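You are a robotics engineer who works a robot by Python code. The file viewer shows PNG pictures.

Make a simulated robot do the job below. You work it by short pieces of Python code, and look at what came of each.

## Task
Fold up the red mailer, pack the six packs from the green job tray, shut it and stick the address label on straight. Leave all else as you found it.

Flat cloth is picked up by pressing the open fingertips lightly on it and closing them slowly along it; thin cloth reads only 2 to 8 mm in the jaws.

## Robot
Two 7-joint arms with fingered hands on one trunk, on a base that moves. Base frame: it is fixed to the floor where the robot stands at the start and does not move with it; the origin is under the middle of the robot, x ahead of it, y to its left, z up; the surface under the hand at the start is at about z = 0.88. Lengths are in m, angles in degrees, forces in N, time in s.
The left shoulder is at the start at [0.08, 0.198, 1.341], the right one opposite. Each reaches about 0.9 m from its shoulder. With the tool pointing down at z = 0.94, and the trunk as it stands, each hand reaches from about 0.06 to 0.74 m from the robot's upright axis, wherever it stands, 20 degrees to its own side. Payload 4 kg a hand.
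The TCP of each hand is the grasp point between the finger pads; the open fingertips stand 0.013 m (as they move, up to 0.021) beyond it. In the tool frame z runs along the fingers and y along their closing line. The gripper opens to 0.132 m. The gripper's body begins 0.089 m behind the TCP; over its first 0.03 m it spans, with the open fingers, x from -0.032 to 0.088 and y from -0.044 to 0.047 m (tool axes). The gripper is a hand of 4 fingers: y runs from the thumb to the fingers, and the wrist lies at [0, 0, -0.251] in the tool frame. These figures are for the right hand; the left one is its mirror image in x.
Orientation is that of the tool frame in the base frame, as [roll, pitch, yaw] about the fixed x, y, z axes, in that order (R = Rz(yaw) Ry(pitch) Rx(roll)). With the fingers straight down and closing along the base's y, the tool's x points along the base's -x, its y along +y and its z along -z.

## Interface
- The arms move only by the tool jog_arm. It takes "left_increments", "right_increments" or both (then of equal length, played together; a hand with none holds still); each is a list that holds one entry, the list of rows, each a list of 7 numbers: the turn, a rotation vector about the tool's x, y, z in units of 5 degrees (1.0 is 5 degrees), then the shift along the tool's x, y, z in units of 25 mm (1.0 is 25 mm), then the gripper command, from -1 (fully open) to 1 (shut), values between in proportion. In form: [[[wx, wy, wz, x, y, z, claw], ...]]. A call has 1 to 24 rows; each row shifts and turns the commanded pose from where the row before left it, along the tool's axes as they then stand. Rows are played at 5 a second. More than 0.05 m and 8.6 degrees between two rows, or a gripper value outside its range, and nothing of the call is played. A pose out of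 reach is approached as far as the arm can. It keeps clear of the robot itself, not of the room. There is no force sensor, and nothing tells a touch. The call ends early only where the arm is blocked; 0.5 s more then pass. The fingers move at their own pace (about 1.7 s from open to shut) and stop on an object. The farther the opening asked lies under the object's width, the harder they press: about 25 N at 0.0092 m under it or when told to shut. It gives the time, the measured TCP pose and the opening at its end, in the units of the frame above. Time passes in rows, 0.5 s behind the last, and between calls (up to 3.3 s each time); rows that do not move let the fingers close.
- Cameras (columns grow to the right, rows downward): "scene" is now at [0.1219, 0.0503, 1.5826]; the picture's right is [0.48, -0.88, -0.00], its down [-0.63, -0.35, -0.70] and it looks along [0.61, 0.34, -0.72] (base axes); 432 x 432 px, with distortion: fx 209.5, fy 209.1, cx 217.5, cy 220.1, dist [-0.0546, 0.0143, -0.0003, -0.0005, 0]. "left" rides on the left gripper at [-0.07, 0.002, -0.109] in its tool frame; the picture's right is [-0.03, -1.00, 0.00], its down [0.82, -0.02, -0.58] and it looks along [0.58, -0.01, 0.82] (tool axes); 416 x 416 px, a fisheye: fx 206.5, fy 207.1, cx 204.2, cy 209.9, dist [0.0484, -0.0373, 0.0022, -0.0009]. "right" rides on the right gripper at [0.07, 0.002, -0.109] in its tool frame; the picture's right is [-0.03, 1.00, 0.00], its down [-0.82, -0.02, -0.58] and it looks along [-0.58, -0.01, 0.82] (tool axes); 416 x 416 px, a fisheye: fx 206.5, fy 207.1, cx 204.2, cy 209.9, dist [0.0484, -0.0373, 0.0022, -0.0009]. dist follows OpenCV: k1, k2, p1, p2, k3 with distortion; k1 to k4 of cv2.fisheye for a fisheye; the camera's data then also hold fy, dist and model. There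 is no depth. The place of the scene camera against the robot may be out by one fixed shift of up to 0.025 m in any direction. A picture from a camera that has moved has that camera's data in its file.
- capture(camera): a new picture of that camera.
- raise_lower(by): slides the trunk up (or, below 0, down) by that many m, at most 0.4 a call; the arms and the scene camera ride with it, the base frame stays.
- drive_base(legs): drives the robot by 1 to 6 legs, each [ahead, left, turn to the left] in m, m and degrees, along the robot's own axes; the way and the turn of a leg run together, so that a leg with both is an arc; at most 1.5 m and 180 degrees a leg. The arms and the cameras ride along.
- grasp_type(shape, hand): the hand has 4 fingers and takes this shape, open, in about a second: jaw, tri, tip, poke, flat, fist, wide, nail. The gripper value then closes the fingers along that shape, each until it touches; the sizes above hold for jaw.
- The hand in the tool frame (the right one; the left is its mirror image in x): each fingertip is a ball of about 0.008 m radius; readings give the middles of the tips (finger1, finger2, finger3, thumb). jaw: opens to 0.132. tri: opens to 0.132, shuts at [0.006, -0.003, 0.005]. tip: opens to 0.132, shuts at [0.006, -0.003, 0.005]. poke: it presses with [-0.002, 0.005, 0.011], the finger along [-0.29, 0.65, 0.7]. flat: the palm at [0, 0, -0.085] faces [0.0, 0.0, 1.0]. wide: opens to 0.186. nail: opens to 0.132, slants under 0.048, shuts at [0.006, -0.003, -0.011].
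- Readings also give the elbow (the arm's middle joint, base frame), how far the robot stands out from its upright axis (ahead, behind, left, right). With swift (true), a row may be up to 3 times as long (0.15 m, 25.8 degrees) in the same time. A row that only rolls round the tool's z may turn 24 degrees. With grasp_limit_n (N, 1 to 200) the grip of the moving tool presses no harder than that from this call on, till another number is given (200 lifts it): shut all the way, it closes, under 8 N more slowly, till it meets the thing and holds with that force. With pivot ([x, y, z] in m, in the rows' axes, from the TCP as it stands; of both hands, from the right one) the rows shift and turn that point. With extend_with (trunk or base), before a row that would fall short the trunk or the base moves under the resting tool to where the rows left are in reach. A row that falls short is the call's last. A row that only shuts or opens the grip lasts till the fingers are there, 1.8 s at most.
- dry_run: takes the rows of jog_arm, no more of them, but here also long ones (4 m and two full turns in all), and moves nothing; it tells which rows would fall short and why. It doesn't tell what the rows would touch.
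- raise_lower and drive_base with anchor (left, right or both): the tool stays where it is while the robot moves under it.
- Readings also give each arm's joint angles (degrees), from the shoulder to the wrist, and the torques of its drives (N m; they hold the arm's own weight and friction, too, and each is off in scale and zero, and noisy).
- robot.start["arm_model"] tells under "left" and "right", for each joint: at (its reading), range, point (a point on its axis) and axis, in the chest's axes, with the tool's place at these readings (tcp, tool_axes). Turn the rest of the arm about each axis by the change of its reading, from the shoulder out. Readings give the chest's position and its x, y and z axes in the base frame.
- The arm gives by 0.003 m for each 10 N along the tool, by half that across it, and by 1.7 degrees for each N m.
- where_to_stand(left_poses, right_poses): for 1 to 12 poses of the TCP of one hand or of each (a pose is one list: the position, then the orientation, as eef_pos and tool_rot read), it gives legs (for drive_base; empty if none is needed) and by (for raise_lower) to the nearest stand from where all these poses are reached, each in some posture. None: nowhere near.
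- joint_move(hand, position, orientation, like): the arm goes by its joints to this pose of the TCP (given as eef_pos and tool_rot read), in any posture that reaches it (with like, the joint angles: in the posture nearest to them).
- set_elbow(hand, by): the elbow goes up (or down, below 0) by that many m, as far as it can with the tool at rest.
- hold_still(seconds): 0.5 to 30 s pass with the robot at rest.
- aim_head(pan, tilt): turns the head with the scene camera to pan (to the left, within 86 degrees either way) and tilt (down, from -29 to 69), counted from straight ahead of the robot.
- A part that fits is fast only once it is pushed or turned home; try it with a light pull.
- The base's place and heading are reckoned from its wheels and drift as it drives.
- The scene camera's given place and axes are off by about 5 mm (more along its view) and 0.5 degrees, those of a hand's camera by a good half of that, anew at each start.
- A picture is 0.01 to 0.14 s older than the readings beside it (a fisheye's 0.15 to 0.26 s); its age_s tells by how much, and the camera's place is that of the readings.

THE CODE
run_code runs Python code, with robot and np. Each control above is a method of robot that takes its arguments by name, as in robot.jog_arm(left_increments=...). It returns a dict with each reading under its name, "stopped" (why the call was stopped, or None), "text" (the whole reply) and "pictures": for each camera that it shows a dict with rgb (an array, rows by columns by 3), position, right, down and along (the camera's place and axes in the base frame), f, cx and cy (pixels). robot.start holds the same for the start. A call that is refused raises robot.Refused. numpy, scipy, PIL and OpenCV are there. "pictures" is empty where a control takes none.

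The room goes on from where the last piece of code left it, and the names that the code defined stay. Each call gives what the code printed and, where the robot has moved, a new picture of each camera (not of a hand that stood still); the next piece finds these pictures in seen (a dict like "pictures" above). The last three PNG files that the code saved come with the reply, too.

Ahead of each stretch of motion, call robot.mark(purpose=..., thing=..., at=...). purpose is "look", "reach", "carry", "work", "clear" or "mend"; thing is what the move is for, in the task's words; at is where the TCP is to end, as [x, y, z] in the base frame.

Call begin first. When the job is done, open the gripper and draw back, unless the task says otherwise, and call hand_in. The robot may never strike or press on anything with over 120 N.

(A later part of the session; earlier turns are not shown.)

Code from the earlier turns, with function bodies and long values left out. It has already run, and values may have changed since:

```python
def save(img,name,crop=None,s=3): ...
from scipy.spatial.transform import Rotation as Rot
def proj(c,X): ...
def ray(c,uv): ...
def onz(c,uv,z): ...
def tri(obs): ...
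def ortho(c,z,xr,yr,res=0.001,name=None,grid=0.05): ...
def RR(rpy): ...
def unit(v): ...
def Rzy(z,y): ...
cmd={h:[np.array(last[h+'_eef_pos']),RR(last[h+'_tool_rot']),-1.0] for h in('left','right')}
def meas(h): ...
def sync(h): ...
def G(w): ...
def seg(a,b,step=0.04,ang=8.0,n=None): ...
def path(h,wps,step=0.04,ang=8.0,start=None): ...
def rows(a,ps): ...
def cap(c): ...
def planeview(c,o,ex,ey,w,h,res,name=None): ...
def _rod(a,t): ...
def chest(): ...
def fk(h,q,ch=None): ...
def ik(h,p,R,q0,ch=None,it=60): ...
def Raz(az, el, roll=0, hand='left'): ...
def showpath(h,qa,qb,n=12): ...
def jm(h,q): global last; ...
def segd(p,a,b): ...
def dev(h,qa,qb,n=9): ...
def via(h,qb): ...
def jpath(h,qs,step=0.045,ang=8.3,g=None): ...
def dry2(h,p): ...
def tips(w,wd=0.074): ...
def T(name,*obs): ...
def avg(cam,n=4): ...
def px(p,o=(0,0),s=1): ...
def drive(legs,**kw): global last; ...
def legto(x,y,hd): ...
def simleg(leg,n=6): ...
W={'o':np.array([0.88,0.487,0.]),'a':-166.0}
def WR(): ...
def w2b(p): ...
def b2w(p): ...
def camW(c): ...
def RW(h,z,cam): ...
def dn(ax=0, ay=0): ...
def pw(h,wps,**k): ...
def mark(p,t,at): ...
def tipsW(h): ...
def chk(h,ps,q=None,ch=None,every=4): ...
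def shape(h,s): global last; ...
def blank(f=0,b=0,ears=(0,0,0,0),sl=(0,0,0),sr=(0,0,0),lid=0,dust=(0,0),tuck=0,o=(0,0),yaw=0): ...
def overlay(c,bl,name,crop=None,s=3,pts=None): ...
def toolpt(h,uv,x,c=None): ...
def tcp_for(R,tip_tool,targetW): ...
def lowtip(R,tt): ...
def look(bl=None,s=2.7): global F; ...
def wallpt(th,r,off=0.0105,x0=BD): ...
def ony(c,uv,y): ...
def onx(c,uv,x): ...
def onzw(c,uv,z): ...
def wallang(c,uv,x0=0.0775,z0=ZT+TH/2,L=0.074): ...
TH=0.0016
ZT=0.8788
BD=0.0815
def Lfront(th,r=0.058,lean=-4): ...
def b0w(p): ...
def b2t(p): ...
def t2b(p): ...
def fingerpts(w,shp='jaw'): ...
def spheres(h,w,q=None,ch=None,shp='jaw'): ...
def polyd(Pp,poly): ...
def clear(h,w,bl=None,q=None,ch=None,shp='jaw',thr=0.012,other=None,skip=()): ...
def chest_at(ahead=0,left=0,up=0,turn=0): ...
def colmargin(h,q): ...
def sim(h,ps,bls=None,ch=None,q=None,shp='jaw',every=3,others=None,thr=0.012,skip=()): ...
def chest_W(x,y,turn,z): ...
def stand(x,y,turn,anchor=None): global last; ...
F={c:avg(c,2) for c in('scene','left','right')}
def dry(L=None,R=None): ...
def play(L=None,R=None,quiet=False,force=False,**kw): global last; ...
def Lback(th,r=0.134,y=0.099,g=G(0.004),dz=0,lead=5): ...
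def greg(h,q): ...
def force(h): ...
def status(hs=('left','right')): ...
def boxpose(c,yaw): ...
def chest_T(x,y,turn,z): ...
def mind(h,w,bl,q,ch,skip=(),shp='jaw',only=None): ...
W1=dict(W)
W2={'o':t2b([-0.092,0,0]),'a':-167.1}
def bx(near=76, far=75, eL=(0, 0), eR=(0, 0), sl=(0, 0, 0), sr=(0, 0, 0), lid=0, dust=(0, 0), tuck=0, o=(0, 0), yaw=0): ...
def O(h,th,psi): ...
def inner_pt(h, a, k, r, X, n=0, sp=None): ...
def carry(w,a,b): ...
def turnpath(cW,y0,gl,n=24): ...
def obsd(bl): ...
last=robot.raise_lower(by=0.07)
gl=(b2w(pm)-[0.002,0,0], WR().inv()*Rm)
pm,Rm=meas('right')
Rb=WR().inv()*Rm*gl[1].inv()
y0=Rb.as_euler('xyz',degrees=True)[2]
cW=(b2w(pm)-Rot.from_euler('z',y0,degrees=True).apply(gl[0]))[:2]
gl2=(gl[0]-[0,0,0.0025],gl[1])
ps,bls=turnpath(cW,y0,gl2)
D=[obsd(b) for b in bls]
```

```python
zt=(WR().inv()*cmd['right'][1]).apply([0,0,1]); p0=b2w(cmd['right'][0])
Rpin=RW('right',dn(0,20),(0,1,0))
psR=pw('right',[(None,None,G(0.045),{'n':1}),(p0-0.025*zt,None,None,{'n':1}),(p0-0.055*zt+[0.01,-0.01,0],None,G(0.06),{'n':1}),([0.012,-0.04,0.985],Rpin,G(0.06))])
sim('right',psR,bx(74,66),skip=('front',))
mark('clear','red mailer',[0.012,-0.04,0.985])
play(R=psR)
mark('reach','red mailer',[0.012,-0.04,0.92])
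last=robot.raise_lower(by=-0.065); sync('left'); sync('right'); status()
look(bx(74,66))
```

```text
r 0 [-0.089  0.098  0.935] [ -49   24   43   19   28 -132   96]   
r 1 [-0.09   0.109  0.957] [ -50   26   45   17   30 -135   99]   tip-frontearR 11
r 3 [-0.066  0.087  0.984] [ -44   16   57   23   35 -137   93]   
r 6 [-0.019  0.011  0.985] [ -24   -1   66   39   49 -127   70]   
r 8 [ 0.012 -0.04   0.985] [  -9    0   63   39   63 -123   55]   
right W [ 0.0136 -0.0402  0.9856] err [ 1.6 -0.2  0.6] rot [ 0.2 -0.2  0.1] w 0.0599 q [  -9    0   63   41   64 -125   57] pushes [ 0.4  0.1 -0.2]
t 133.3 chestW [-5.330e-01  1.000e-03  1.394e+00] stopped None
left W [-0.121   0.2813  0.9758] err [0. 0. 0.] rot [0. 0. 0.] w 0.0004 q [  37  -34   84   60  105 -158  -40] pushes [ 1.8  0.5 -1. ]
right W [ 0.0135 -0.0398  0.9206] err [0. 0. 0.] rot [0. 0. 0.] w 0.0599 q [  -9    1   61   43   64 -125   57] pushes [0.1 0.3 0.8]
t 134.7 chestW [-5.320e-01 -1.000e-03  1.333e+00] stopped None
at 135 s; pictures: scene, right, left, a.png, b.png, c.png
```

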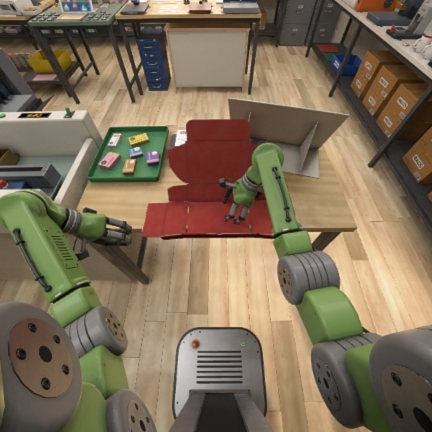

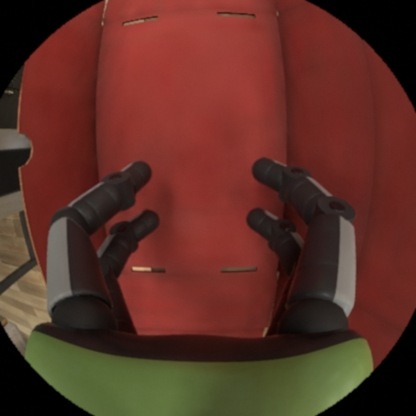

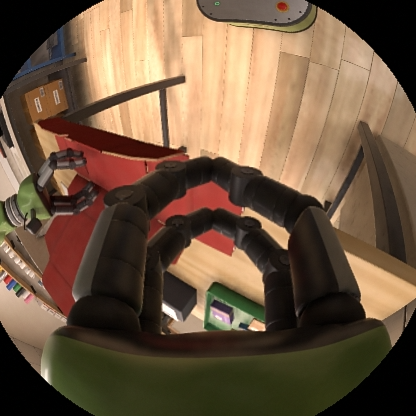

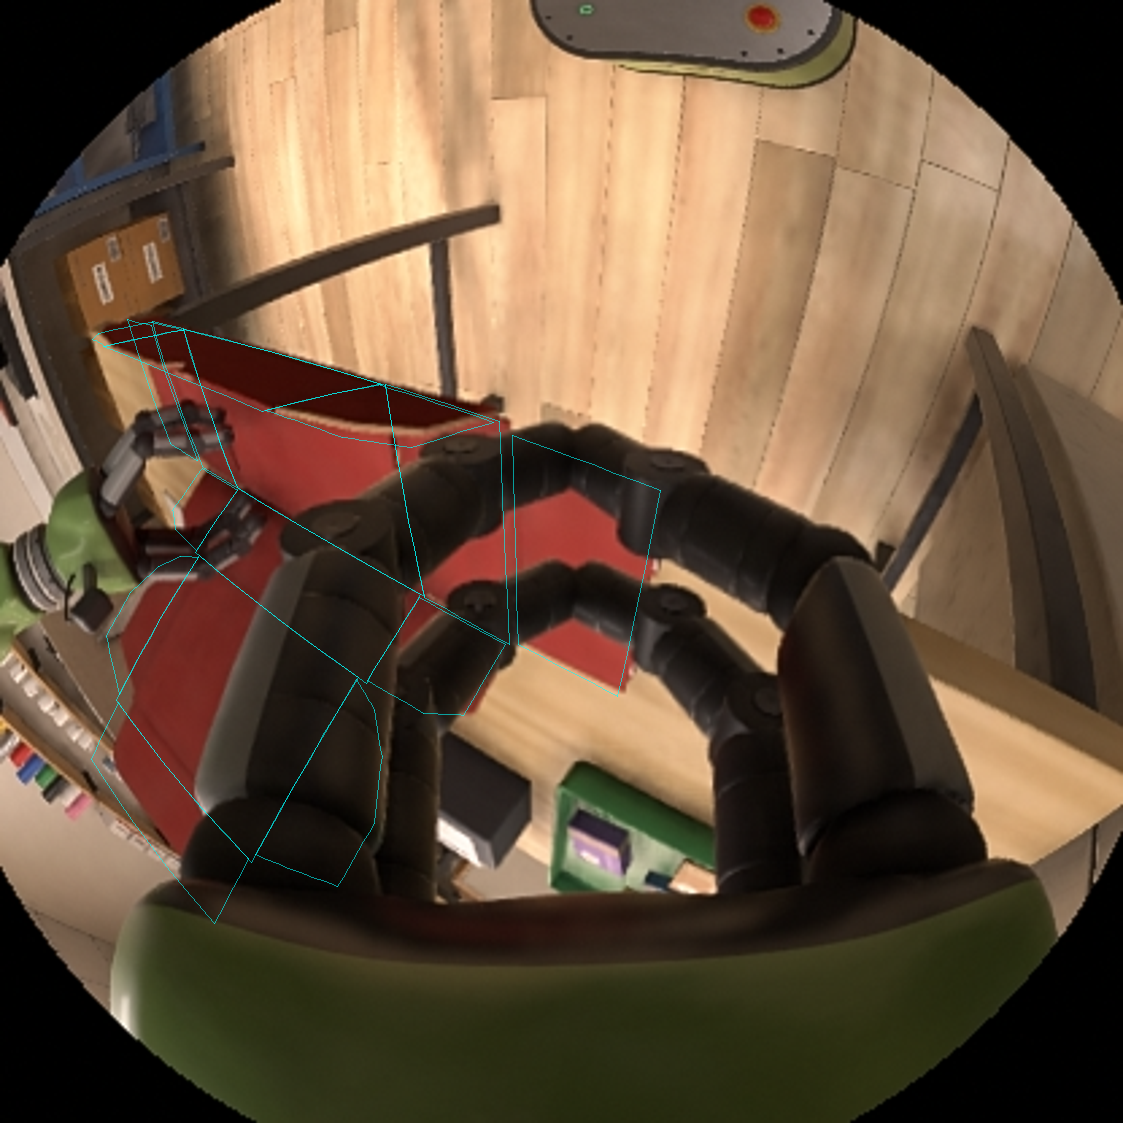

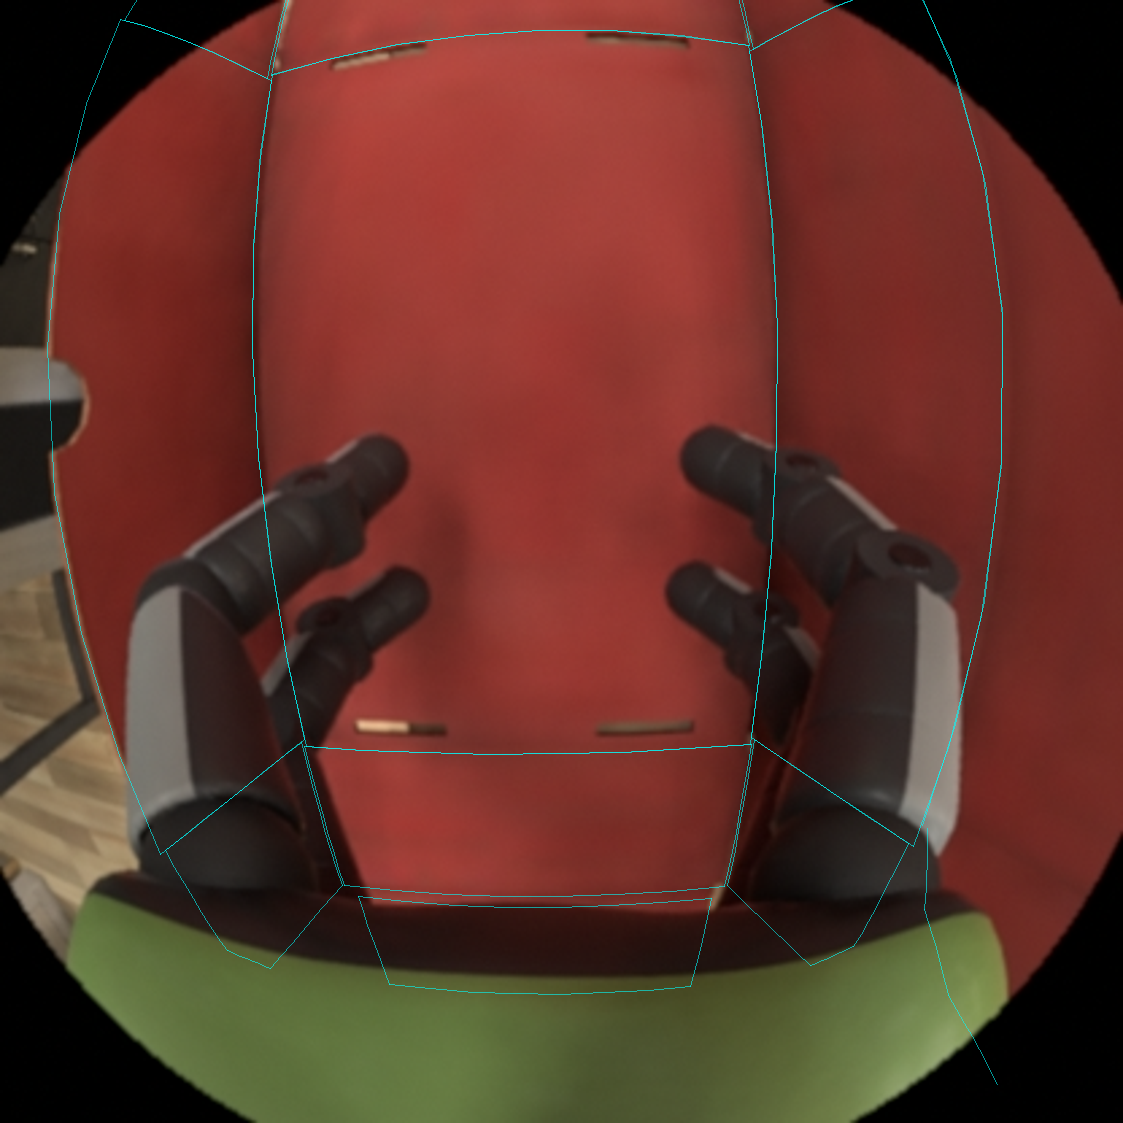

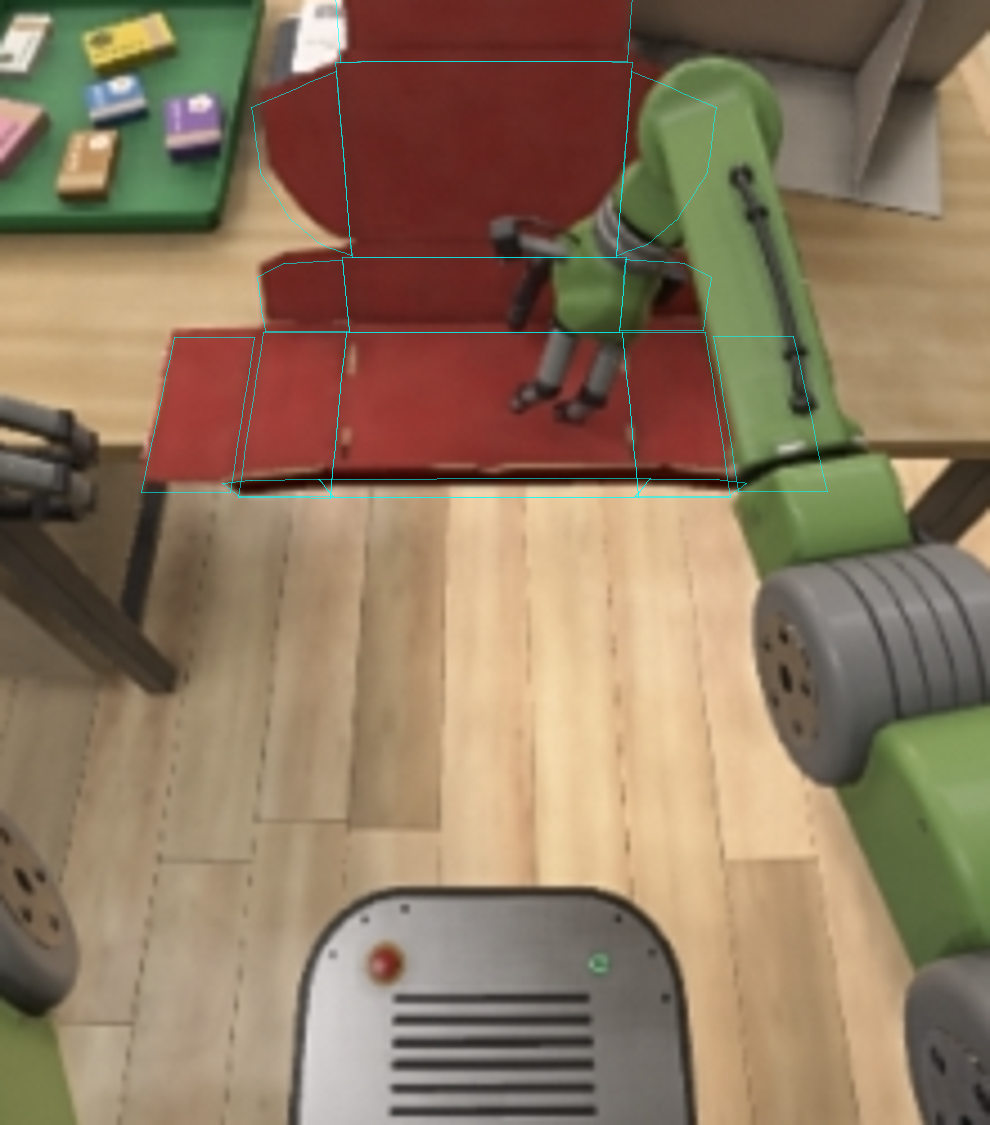

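```python
ortho(camW(F['right']),ZT+TH,(-0.1,0.1),(-0.16,0.16),0.0003,'a.png',0.02)
for wd in(0,0.03,0.06,0.09): print(wd,np.round(np.array(fingerpts(wd,'jaw')),3).tolist())
```

```text
0 [[0.025, -0.092, 0.012, 0.0], [0.029, -0.077, 0.012, 0.0], [0.033, -0.063, 0.012, 0.0], [0.037, -0.048, 0.012, 1.0], [0.032, -0.038, 0.011, 1.0], [0.026, -0.028, 0.011, 1.0], [0.021, -0.017, 0.01, 2.0], [0.017, -0.01, 0.01, 2.0], [0.012, -0.002, 0.009, 2.0], [0.008, 0.005, 0.008, 3.0]]
0.03 [[0.025, -0.092, 0.012, 0.0], [0.031, -0.077, 0.012, 0.0], [0.036, -0.063, 0.012, 0.0], [0.042, -0.048, 0.012, 1.0], [0.039, -0.038, 0.011, 1.0], [0.035, -0.028, 0.011, 1.0], [0.032, -0.017, 0.01, 2.0], [0.029, -0.01, 0.01, 2.0], [0.026, -0.002, 0.009, 2.0], [0.023, 0.005, 0.008, 3.0]]
0.06 [[0.025, -0.092, 0.012, 0.0], [0.032, -0.077, 0.012, 0.0], [0.04, -0.063, 0.012, 0.0], [0.047, -0.048, 0.012, 1.0], [0.046, -0.038, 0.011, 1.0], [0.045, -0.028, 0.011, 1.0], [0.043, -0.017, 0.01, 2.0], [0.042, -0.01, 0.01, 2.0], [0.04, -0.002, 0.009, 2.0], [0.038, 0.005, 0.008, 3.0]]
0.09 [[0.025, -0.092, 0.012, 0.0], [0.034, -0.077, 0.012, 0.0], [0.043, -0.063, 0.012, 0.0], [0.052, -0.048, 0.012, 1.0], [0.053, -0.038, 0.011, 1.0], [0.054, -0.028, 0.011, 1.0], [0.054, -0.017, 0.01, 2.0], [0.054, -0.01, 0.01, 2.0], [0.053, -0.002, 0.009, 2.0], [0.053, 0.005, 0.008, 3.0]]
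at 135 s; pictures: a.png
```

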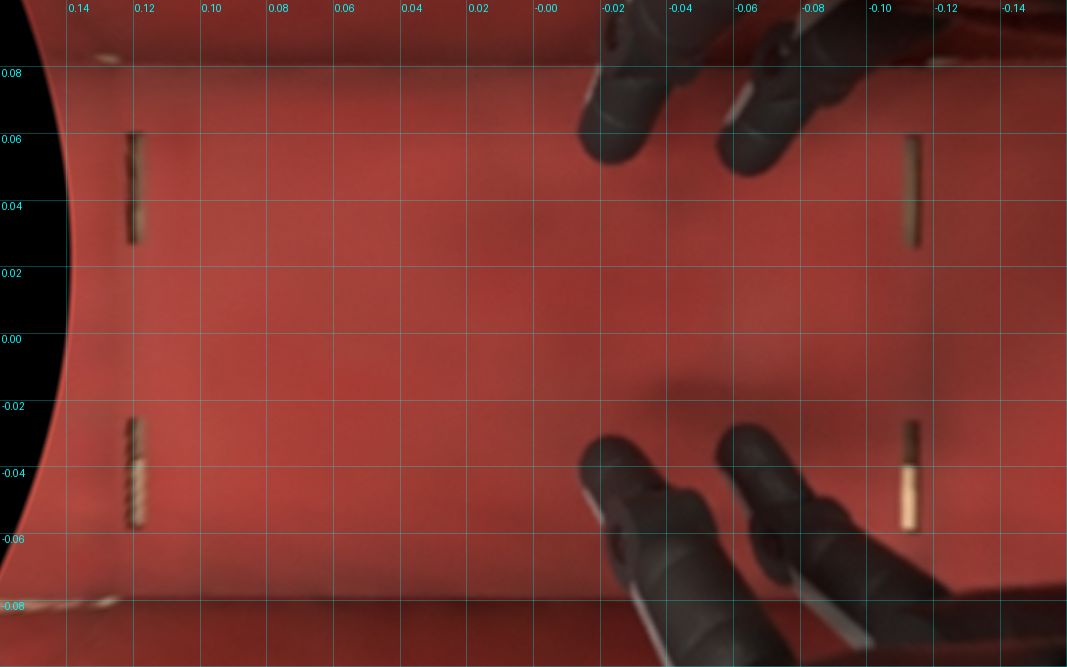

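```python
W['o']=w2b([0.0005,0.003,0]); W['a']-=0.25
from scipy.optimize import minimize
def Mload(th,pk): # loading moment of a fresh crease
    return np.where(th<19,pk*th/19,pk*(0.66+0.34*np.exp(-(th-19)/15)))
TT=np.linspace(0,200,401)
def Eload(th,pk): return np.interp(abs(th),TT,np.cumsum(Mload(TT,pk))*np.radians(0.5))
def earpoly(sx,sy,w,e):
    w=np.radians(w); e=np.radians(e); d=np.array([sx*np.cos(w),0,np.sin(w)]); n=np.array([-sx*np.sin(w),0,np.cos(w)])
    d2=np.array([0,sy*np.cos(e),0])+n*np.sin(e); q=np.array([sx*BD,sy*0.12,ZT+TH])
    ear=np.array([q+d*0.002,q+d*0.002+d2*0.075,q+d*0.055+d2*0.075,q+d*0.068+d2*0.05,q+d*0.071])
    L=0.073 if sx<0 else 0.235
    wall=np.array([q,q+d*L,q+d*L-[0,sy*0.24,0],q-[0,sy*0.24,0]])
    return ear,wall
def earsim(h,ps,sx,w0,sub=4,verbose=True):
    sy=1 if h=='left' else -1; x=np.array([w0,0.]); out=[]; emax=0
    for i in range(1,len(ps)):
        A=b2w(spheres(h,ps[i-1])[0][:,:3]); S,N=spheres(h,ps[i]); B=b2w(S[:,:3]); r=S[:,3]+0.0008
        m=max(sub,int(np.linalg.norm(A-B,axis=1)[:40].max()/0.002))
        for k in range(1,m+1):
            P=A+(B-A)*k/m
            def E(x):
                ear,wall=earpoly(sx,sy,*x); pen=np.maximum(0,r-polyd(P,ear)); pw_=np.maximum(0,r-polyd(P,wall))
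                return 0.5*0.29*np.radians(x[0]-w0)**2+Eload(x[1],0.16)+0.5*2e4*(pen.max()**2+pw_.max()**2+max(0,ZT+TH-ear[:,2].min())**2)
            x=minimize(E,x,method='L-BFGS-B',bounds=[(x[0]-3,x[0]+3),(x[1]-5,x[1]+5)],options={'eps':1e-3,'ftol':1e-12,'gtol':1e-7}).x
        ear,wall=earpoly(sx,sy,*x); d=polyd(B,ear)-r; j=np.argmin(d); emax=max(emax,x[1])
        out.append(x.copy())
        if verbose: print(i,np.round(b2w(ps[i][0]),3),'wall %.0f ear %.0f'%tuple(x),N[j],'gap %.1f'%(d[j]*1000),'wallgap %.1f'%((polyd(B,wall)-r).min()*1000),'z %.3f'%B[j,2])
    return out
def earpath(h,sx,uv,z,R,g=1.0):
    sy=1 if h=='left' else -1
    return [[w2b([sx*(BD-u),sy*(0.12+v),z]),R,g] for u,v in uv]
Re=O('left',42,85)
uv=[(-0.052,0.055),(-0.03,0.057),(-0.01,0.057),(0.01,0.05),(0.027,0.035),(0.038,0.016),(0.044,-0.005),(0.045,-0.025),(0.037,-0.042),(0.024,-0.052),(0.012,-0.056),(0.004,-0.057)]
for sx,w0 in((-1,72),(1,66)):
    print(sx); earsim('left',earpath('left',sx,uv,0.912,Re),sx,w0)
```

```text
-1
1 [-0.112  0.177  0.912] wall 83 ear 6 dist gap -0.0 wallgap 40.3 z 0.940
2 [-0.091  0.177  0.912] wall 93 ear 18 tip gap -0.2 wallgap 40.2 z 0.916
3 [-0.071  0.17   0.912] wall 80 ear 49 tip gap -0.1 wallgap 30.5 z 0.916
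4 [-0.054  0.155  0.912] wall 74 ear 72 tip gap -0.1 wallgap 21.4 z 0.916
5 [-0.044  0.136  0.912] wall 70 ear 96 tip gap -0.2 wallgap 21.8 z 0.914
6 [-0.037  0.115  0.912] wall 66 ear 125 tip gap -0.1 wallgap 23.2 z 0.914
7 [-0.037  0.095  0.912] wall 66 ear 142 tip gap -0.1 wallgap 22.8 z 0.914
8 [-0.044  0.078  0.912] wall 67 ear 158 tip gap -0.1 wallgap 15.1 z 0.902
9 [-0.058  0.068  0.912] wall 65 ear 174 tip gap -0.1 wallgap 3.8 z 0.902
10 [-0.069  0.064  0.912] wall 50 ear 180 dist gap -0.2 wallgap -0.3 z 0.907
11 [-0.078  0.063  0.912] wall 38 ear 181 tip gap -0.1 wallgap -1.0 z 0.902
1
1 [0.111 0.177 0.912] wall 84 ear 8 mid gap -0.1 wallgap 38.3 z 0.949
2 [0.091 0.177 0.912] wall 94 ear 18 dist gap -0.1 wallgap 37.8 z 0.938
3 [0.072 0.17  0.912] wall 77 ear 52 dist gap -0.1 wallgap 32.8 z 0.938
4 [0.055 0.155 0.912] wall 67 ear 74 tip gap -0.1 wallgap 25.3 z 0.914
5 [0.044 0.136 0.912] wall 66 ear 93 tip gap -0.1 wallgap 24.0 z 0.914
6 [0.037 0.115 0.912] wall 61 ear 121 tip gap -0.1 wallgap 24.4 z 0.916
7 [0.036 0.095 0.912] wall 61 ear 139 tip gap -0.1 wallgap 25.4 z 0.916
8 [0.045 0.078 0.912] wall 61 ear 156 tip gap -0.1 wallgap 18.3 z 0.904
9 [0.058 0.068 0.912] wall 59 ear 171 tip gap -0.1 wallgap 7.5 z 0.904
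10 [0.069 0.064 0.912] wall 53 ear 180 tip gap -0.1 wallgap -0.5 z 0.904
11 [0.078 0.063 0.912] wall 41 ear 181 tip gap -0.1 wallgap -1.3 z 0.904
at 135 s; pictures: none, as the robot has not moved
```

```python
uv=[(-0.052,0.057),(-0.03,0.058),(-0.01,0.058),(0.01,0.052),(0.028,0.037),(0.040,0.017),(0.046,-0.005),(0.046,-0.025),(0.038,-0.042),(0.028,-0.051)]
eN=earpath('left',-1,uv,0.912,Re)
psL=pw('left',[([-0.14,0.215,0.935],Re,1.0,{'step':0.03}),(b2w(eN[0][0]),None,None,{'step':0.025})])
psR=pw('right',[([0.01,-0.04,0.902],Rpin,G(0.06),{'n':2}),([0.01,-0.04,0.886],None,None,{'n':3})])
sim('left',psL+eN[1:],None,every=3,others=[spheres('right',psR[-1],np.array(last['right_joint angles']))[0]])
sim('left',psL,bx(74,66))
mark('reach','red mailer',b2w(eN[0][0]))
play(L=psL,R=psR)
```

```text
l 0 [-0.129  0.257  0.962] [  37  -33   83   56  108 -158  -41]   
l 3 [-0.137  0.196  0.924] [  33  -33   75   55  110 -151  -45]   
l 6 [-0.091  0.178  0.912] [  27  -22   65   54  103 -141  -48]   
l 9 [-0.042  0.137  0.912] [  19  -13   58   52   96 -131  -50]   
l 12 [-0.044  0.078  0.912] [  11  -17   58   57   91 -122  -48]   
l 13 [-0.054  0.069  0.912] [  10  -19   59   60   91 -122  -48]   
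l 0 [-0.129  0.257  0.962] [  37  -33   83   56  108 -158  -41]   
l 3 [-0.137  0.196  0.924] [  33  -33   75   55  110 -151  -45]   
l 4 [-0.133  0.177  0.912] [  30  -33   70   59  106 -146  -47]   dist-frontearR 7
left W [-0.1351  0.1773  0.9101] err [-1.6  0.3 -1.9] rot [-0.2 -0.2 -0.1] w 0.0004 q [  30  -34   72   57  103 -143  -50] pushes [-0.3 -0.1  0.1]
right W [ 0.0108 -0.0402  0.904 ] err [ 0.8 -0.2 18. ] rot [-1.3 -0.1 -0. ] w 0.0599 q [ -10    3   56   43   61 -122   55] pushes [  5.3   5.2 -34.4]
t 136.8 chestW [-0.538 -0.005  1.335] stopped None
at 137 s; pictures: scene, right, left
```

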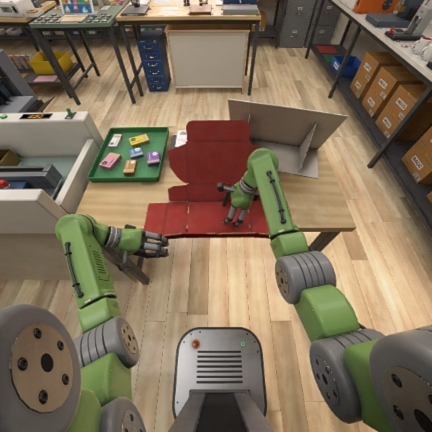

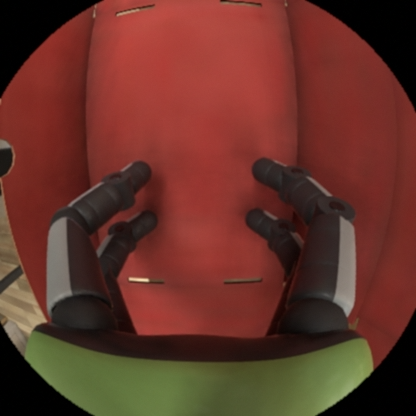

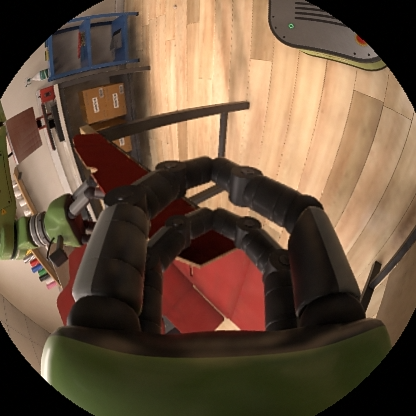

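```python
hold=eN[-1]
psL=eN[1:]+[hold]+pw('left',[([-0.043,0.072,0.94],None,None,{'n':1}),([-0.025,0.10,0.98],None,None,{'n':2}),([0.03,0.19,0.975],None,None,{'step':0.04})],start=hold)
psR=pw('right',[([0.01,-0.04,0.889],None,None,{'n':1})])
mark('work','red mailer',b2w(eN[-1][0]))
play(L=psL,R=psR)
look(bx(74,66,eL=(90,0)))
```

```text
left W [0.03   0.1904 0.9747] err [-0.   0.4 -0.3] rot [-0.3  0.  -0.1] w 0.0004 q [  22    8   58   32  100 -136  -48] pushes [ 0.1 -0.5  0.2]
right W [ 0.0106 -0.0403  0.9041] err [ 0.6 -0.3 15.1] rot [-1.2 -0.2 -0.1] w 0.0599 q [ -10    2   57   44   61 -122   55] pushes [  7.8   5.  -29.6]
t 140.5 chestW [-0.537 -0.005  1.335] stopped None
at 141 s; pictures: scene, left, a.png, b.png, c.png
```

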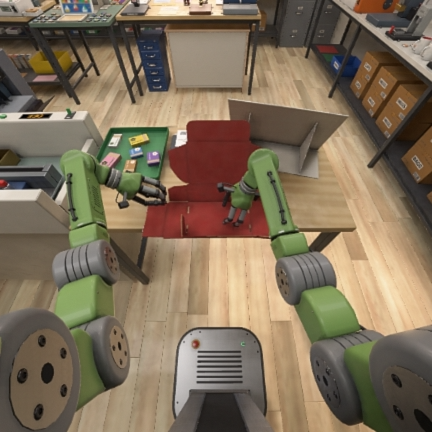

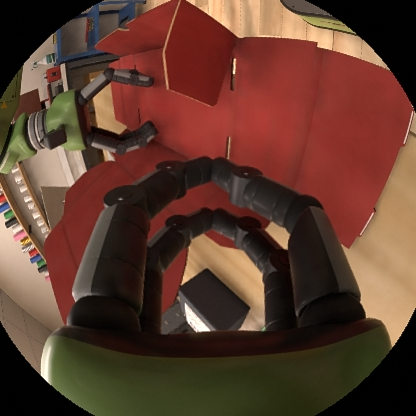

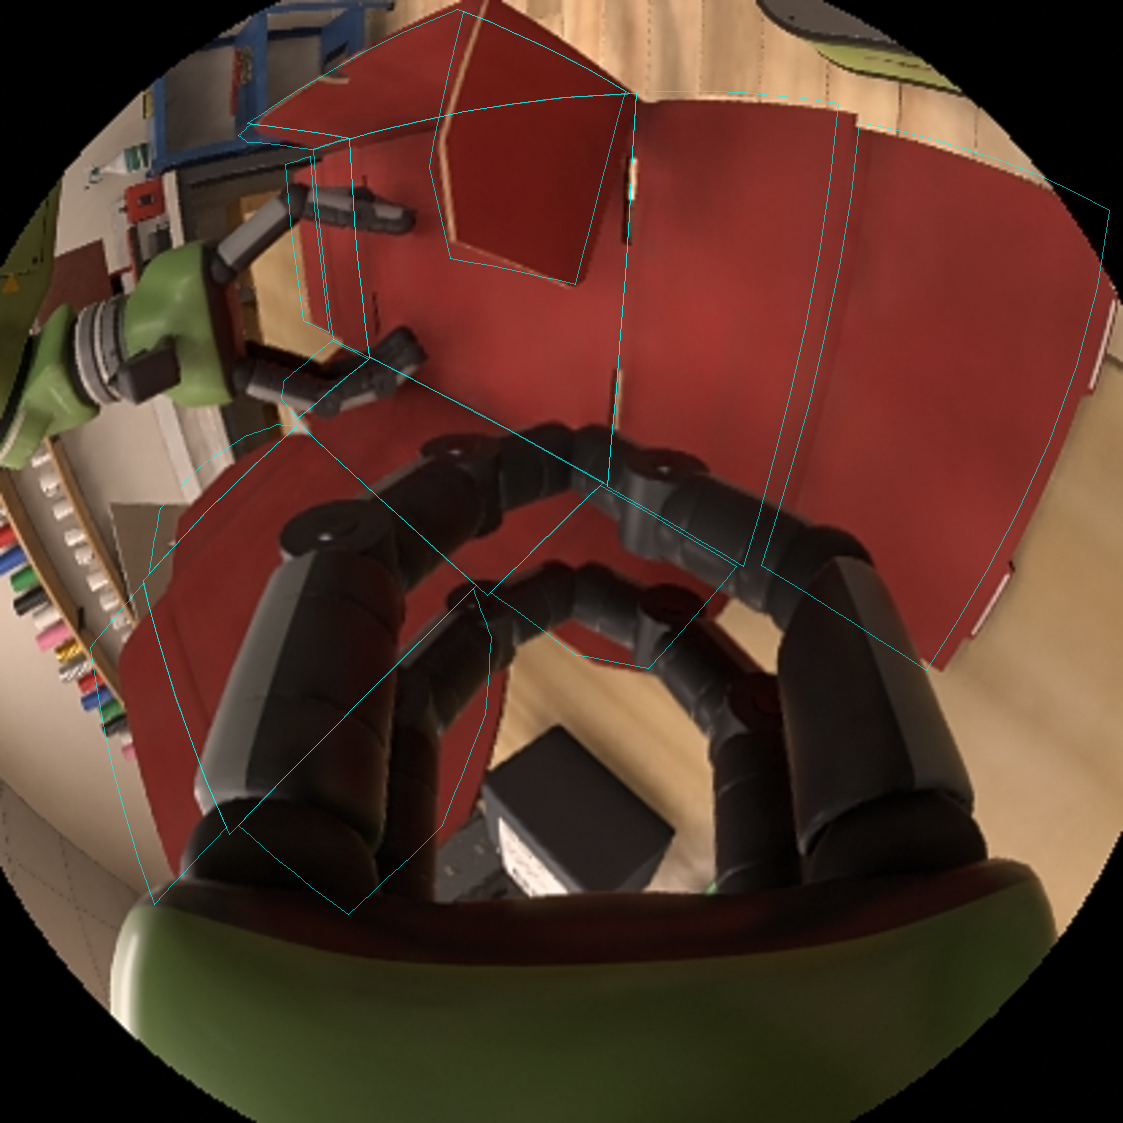

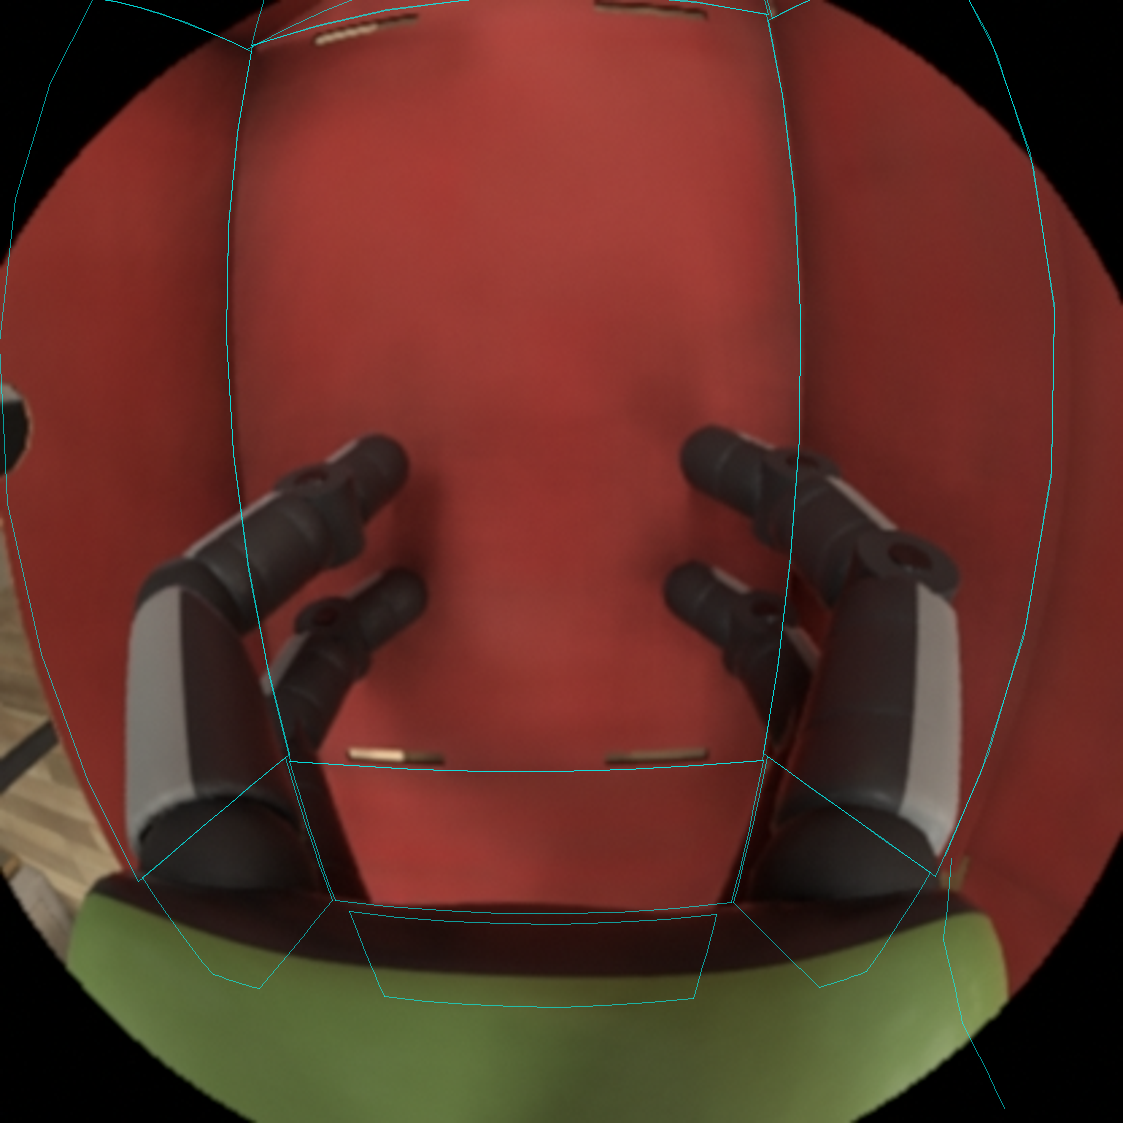

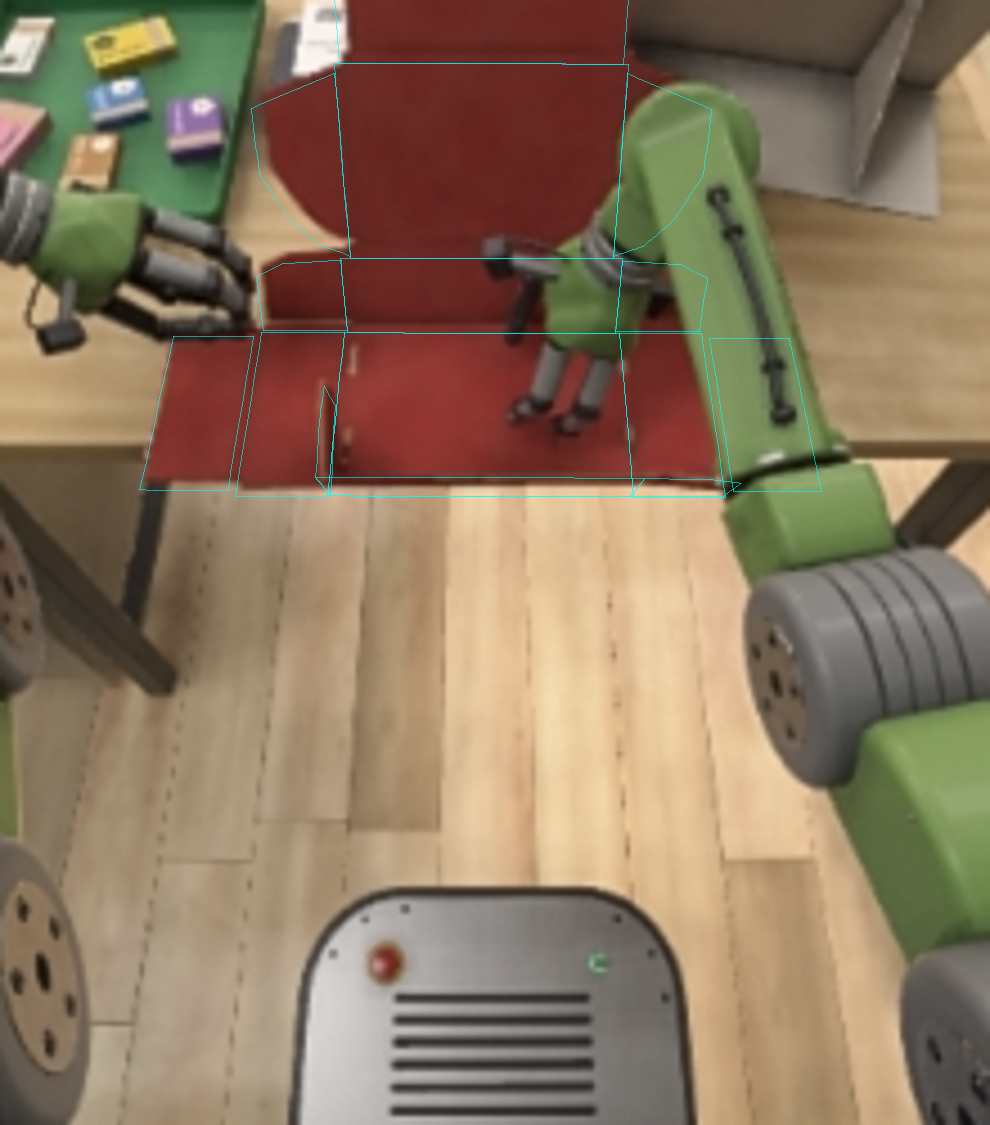

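```python
uvF=[(-0.058,0.057),(-0.035,0.058),(-0.012,0.058),(0.008,0.052),(0.026,0.037),(0.038,0.017),(0.044,-0.005),(0.044,-0.025),(0.036,-0.042),(0.025,-0.051)]
eF=earpath('left',1,uvF,0.912,Re)
ap=pw('left',[([0.075,0.222,0.955],None,None,{'n':2}),([0.13,0.222,0.928],None,None,{'n':2}),([0.14,0.20,0.916],None,None,{'n':1}),(b2w(eF[0][0]),None,None,{'n':1})])
hold=eF[-1]
out=pw('left',[([0.043,0.072,0.94],None,None,{'n':1}),([0.025,0.10,0.985],None,None,{'n':2}),([-0.02,0.19,0.985],None,None,{'step':0.04})],start=hold)
oR=spheres('right',cmd['right'],np.array(last['right_joint angles']))[0]
sim('left',ap,bx(70,66,eL=(89,0)),others=[oR])
sim('left',eF+out,bx(70,64,eL=(89,170)),others=[oR],skip=('backearR',),every=30)
mark('work','red mailer',b2w(eF[-1][0]))
play(L=ap+eF[1:]+[hold]+out)
look(bx(70,64,eL=(89,89)))
```

```text
l 0 [0.053 0.206 0.965] [  22   19   48   28   96 -132  -53]   
l 3 [0.13  0.222 0.928] [  21   71  -14   16   80 -107  -82] SHORT 0.004 0.9  tip-backearR 10
l 4 [0.14  0.2   0.916] [  19   76  -17   10   77 -100  -88] SHORT 0.011 1.3  dist-backearR 7
l 5 [0.139 0.177 0.912] [  17   71  -15   14   78 -100  -84] SHORT 0.005 0.9  dist-backearR 2
l 0 [0.139 0.177 0.912] [  17   63  -10   23   80 -106  -78] SHORT 0.005 0.9  
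l 9 [0.056 0.069 0.912] [   7   23   11   65   89 -120  -47]   tip-back 8
l 15 [-0.02   0.19   0.985] [  24    8   34   71  125 -161  -16]   
DRY left left hand would fall short: row 4, 5 (row 4: the arm is stretched; short by 0.004 m and 0.0 degrees; another posture of the arm reaches the last pose; with extend_with the robot looks for a place from which the rows are in reach)
not played
at 141 s; pictures: scene, a.png, b.png, c.png
```

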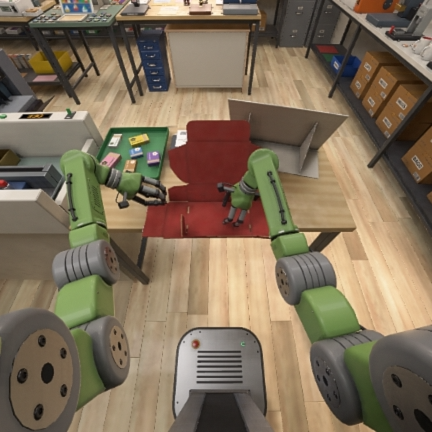

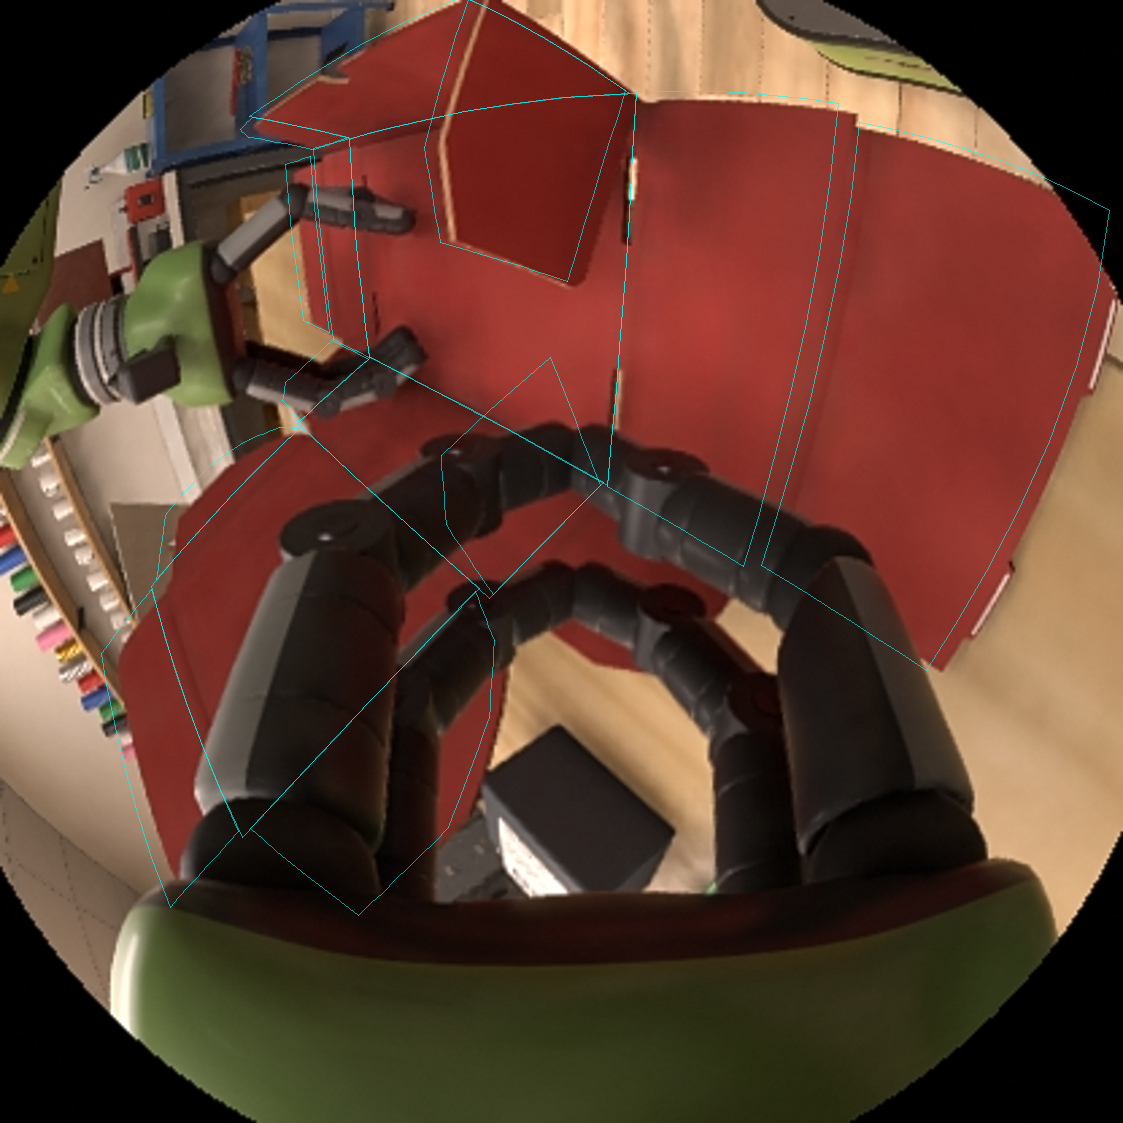

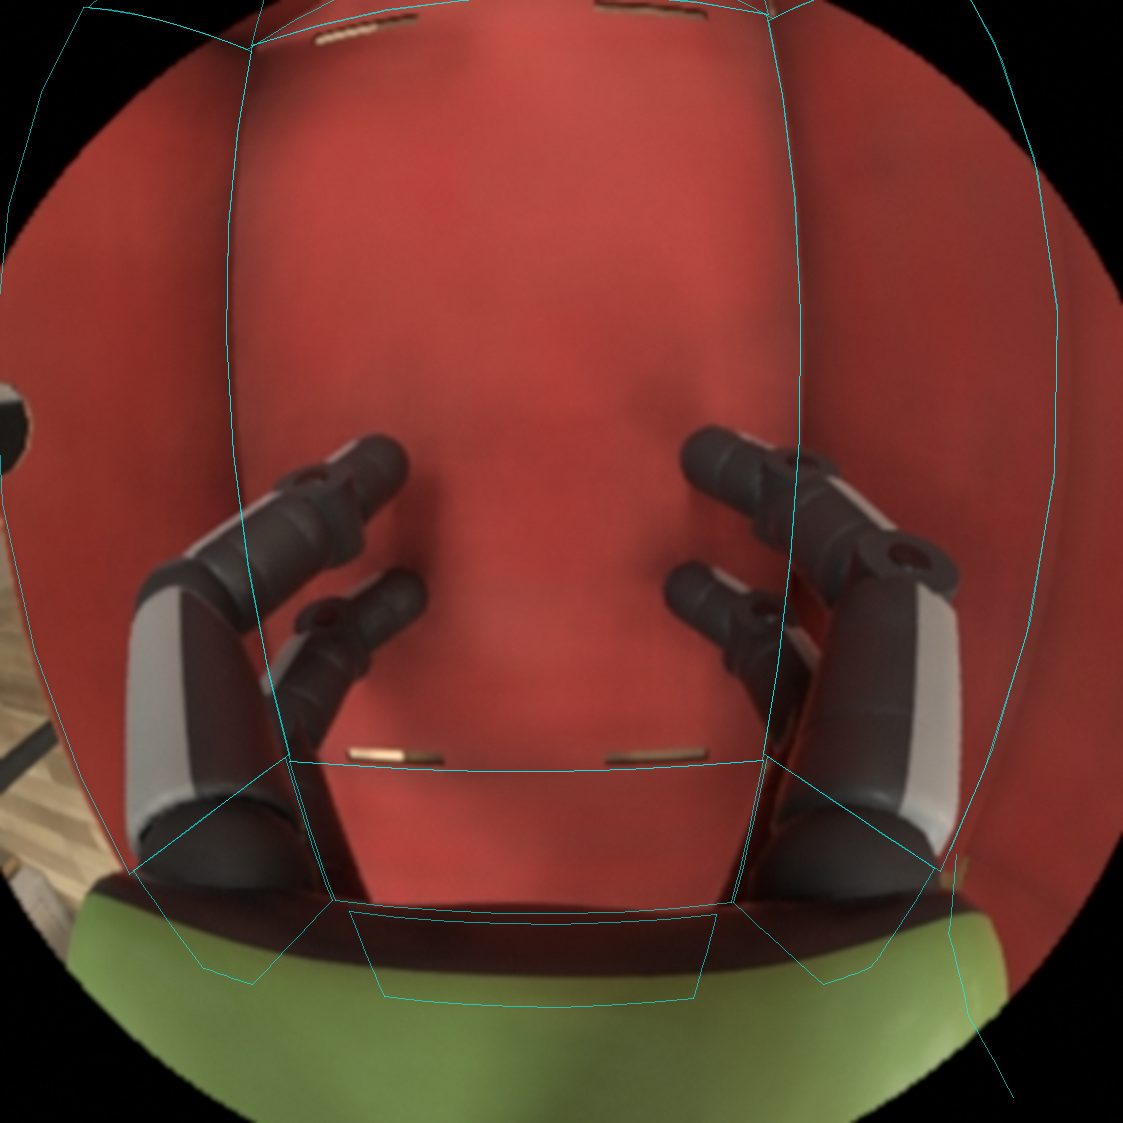

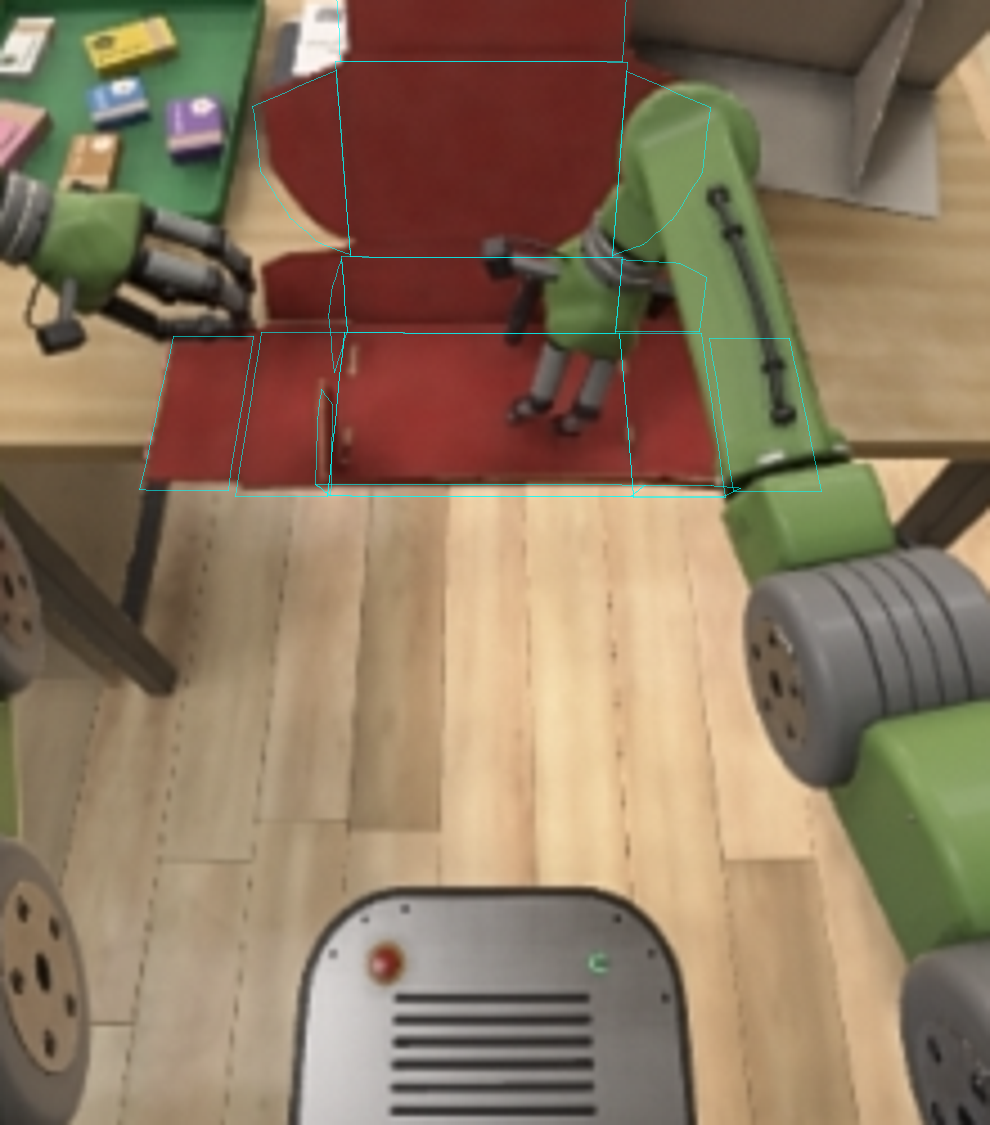

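```python
def farear(h,w0):
    sy=1 if h=='left' else -1
    uvF=[(-0.066,0.056),(-0.042,0.056),(-0.016,0.057),(0.007,0.052),(0.026,0.037),(0.038,0.017),(0.044,-0.005),(0.044,-0.025),(0.036,-0.042),(0.025,-0.051)]
    ps=[70,70,72,77,82,85,85,85,85,85]; th=[44,44,44,43,42,42,42,42,42,42]
    eF=[[w2b([BD-u,sy*(0.12+v),0.912]),O(h,t,p),1.0] for (u,v),t,p in zip(uvF,th,ps)]
    ap=pw(h,[([0.075,sy*0.215,0.965],O(h,44,76),1.0,{'n':2}),([0.13,sy*0.218,0.938],O(h,44,70),None,{'n':2}),([0.148,sy*0.198,0.92],None,None,{'n':1}),(b2w(eF[0][0]),None,None,{'n':1})])
    return ap,eF
ap,eF=farear('left',66)
sim('left',ap,bx(70,66,eL=(89,0)),others=[oR],every=1)
earsim('left',eF,1,66); print(dry(ap+eF[1:],None))
```

```text
l 0 [0.052 0.202 0.97 ] [  22   12   52   35   95 -129  -53]   
l 1 [0.075 0.215 0.965] [  23   14   47   37   90 -122  -57]   
l 2 [0.103 0.216 0.952] [  22   20   40   36   86 -114  -63]   
l 3 [0.13  0.218 0.938] [  21   26   33   34   82 -106  -70]   tip-backearR 7
l 4 [0.148 0.198 0.92 ] [ 19  31  26  31  80 -99 -74]   dist-backearR 11
l 5 [0.148 0.176 0.912] [ 17  29  27  32  78 -97 -74]   mid-backearR 2 | tip-table 11
1 [0.123 0.176 0.912] wall 82 ear 7 mid gap -0.1 wallgap 38.3 z 0.955
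2 [0.097 0.177 0.912] wall 96 ear 16 mid gap -0.1 wallgap 34.9 z 0.945
3 [0.074 0.172 0.912] wall 80 ear 50 mid gap -0.1 wallgap 36.9 z 0.947
4 [0.055 0.157 0.912] wall 67 ear 73 tip gap -0.1 wallgap 27.0 z 0.913
5 [0.044 0.137 0.912] wall 66 ear 92 tip gap -0.1 wallgap 24.3 z 0.914
6 [0.037 0.115 0.912] wall 61 ear 121 tip gap -0.1 wallgap 24.4 z 0.916
7 [0.037 0.095 0.912] wall 60 ear 140 tip gap -0.1 wallgap 24.5 z 0.916
8 [0.046 0.078 0.912] wall 61 ear 157 tip gap -0.1 wallgap 17.4 z 0.904
9 [0.056 0.069 0.912] wall 59 ear 170 tip gap -0.1 wallgap 8.4 z 0.904
True
at 141 s; pictures: scene
```

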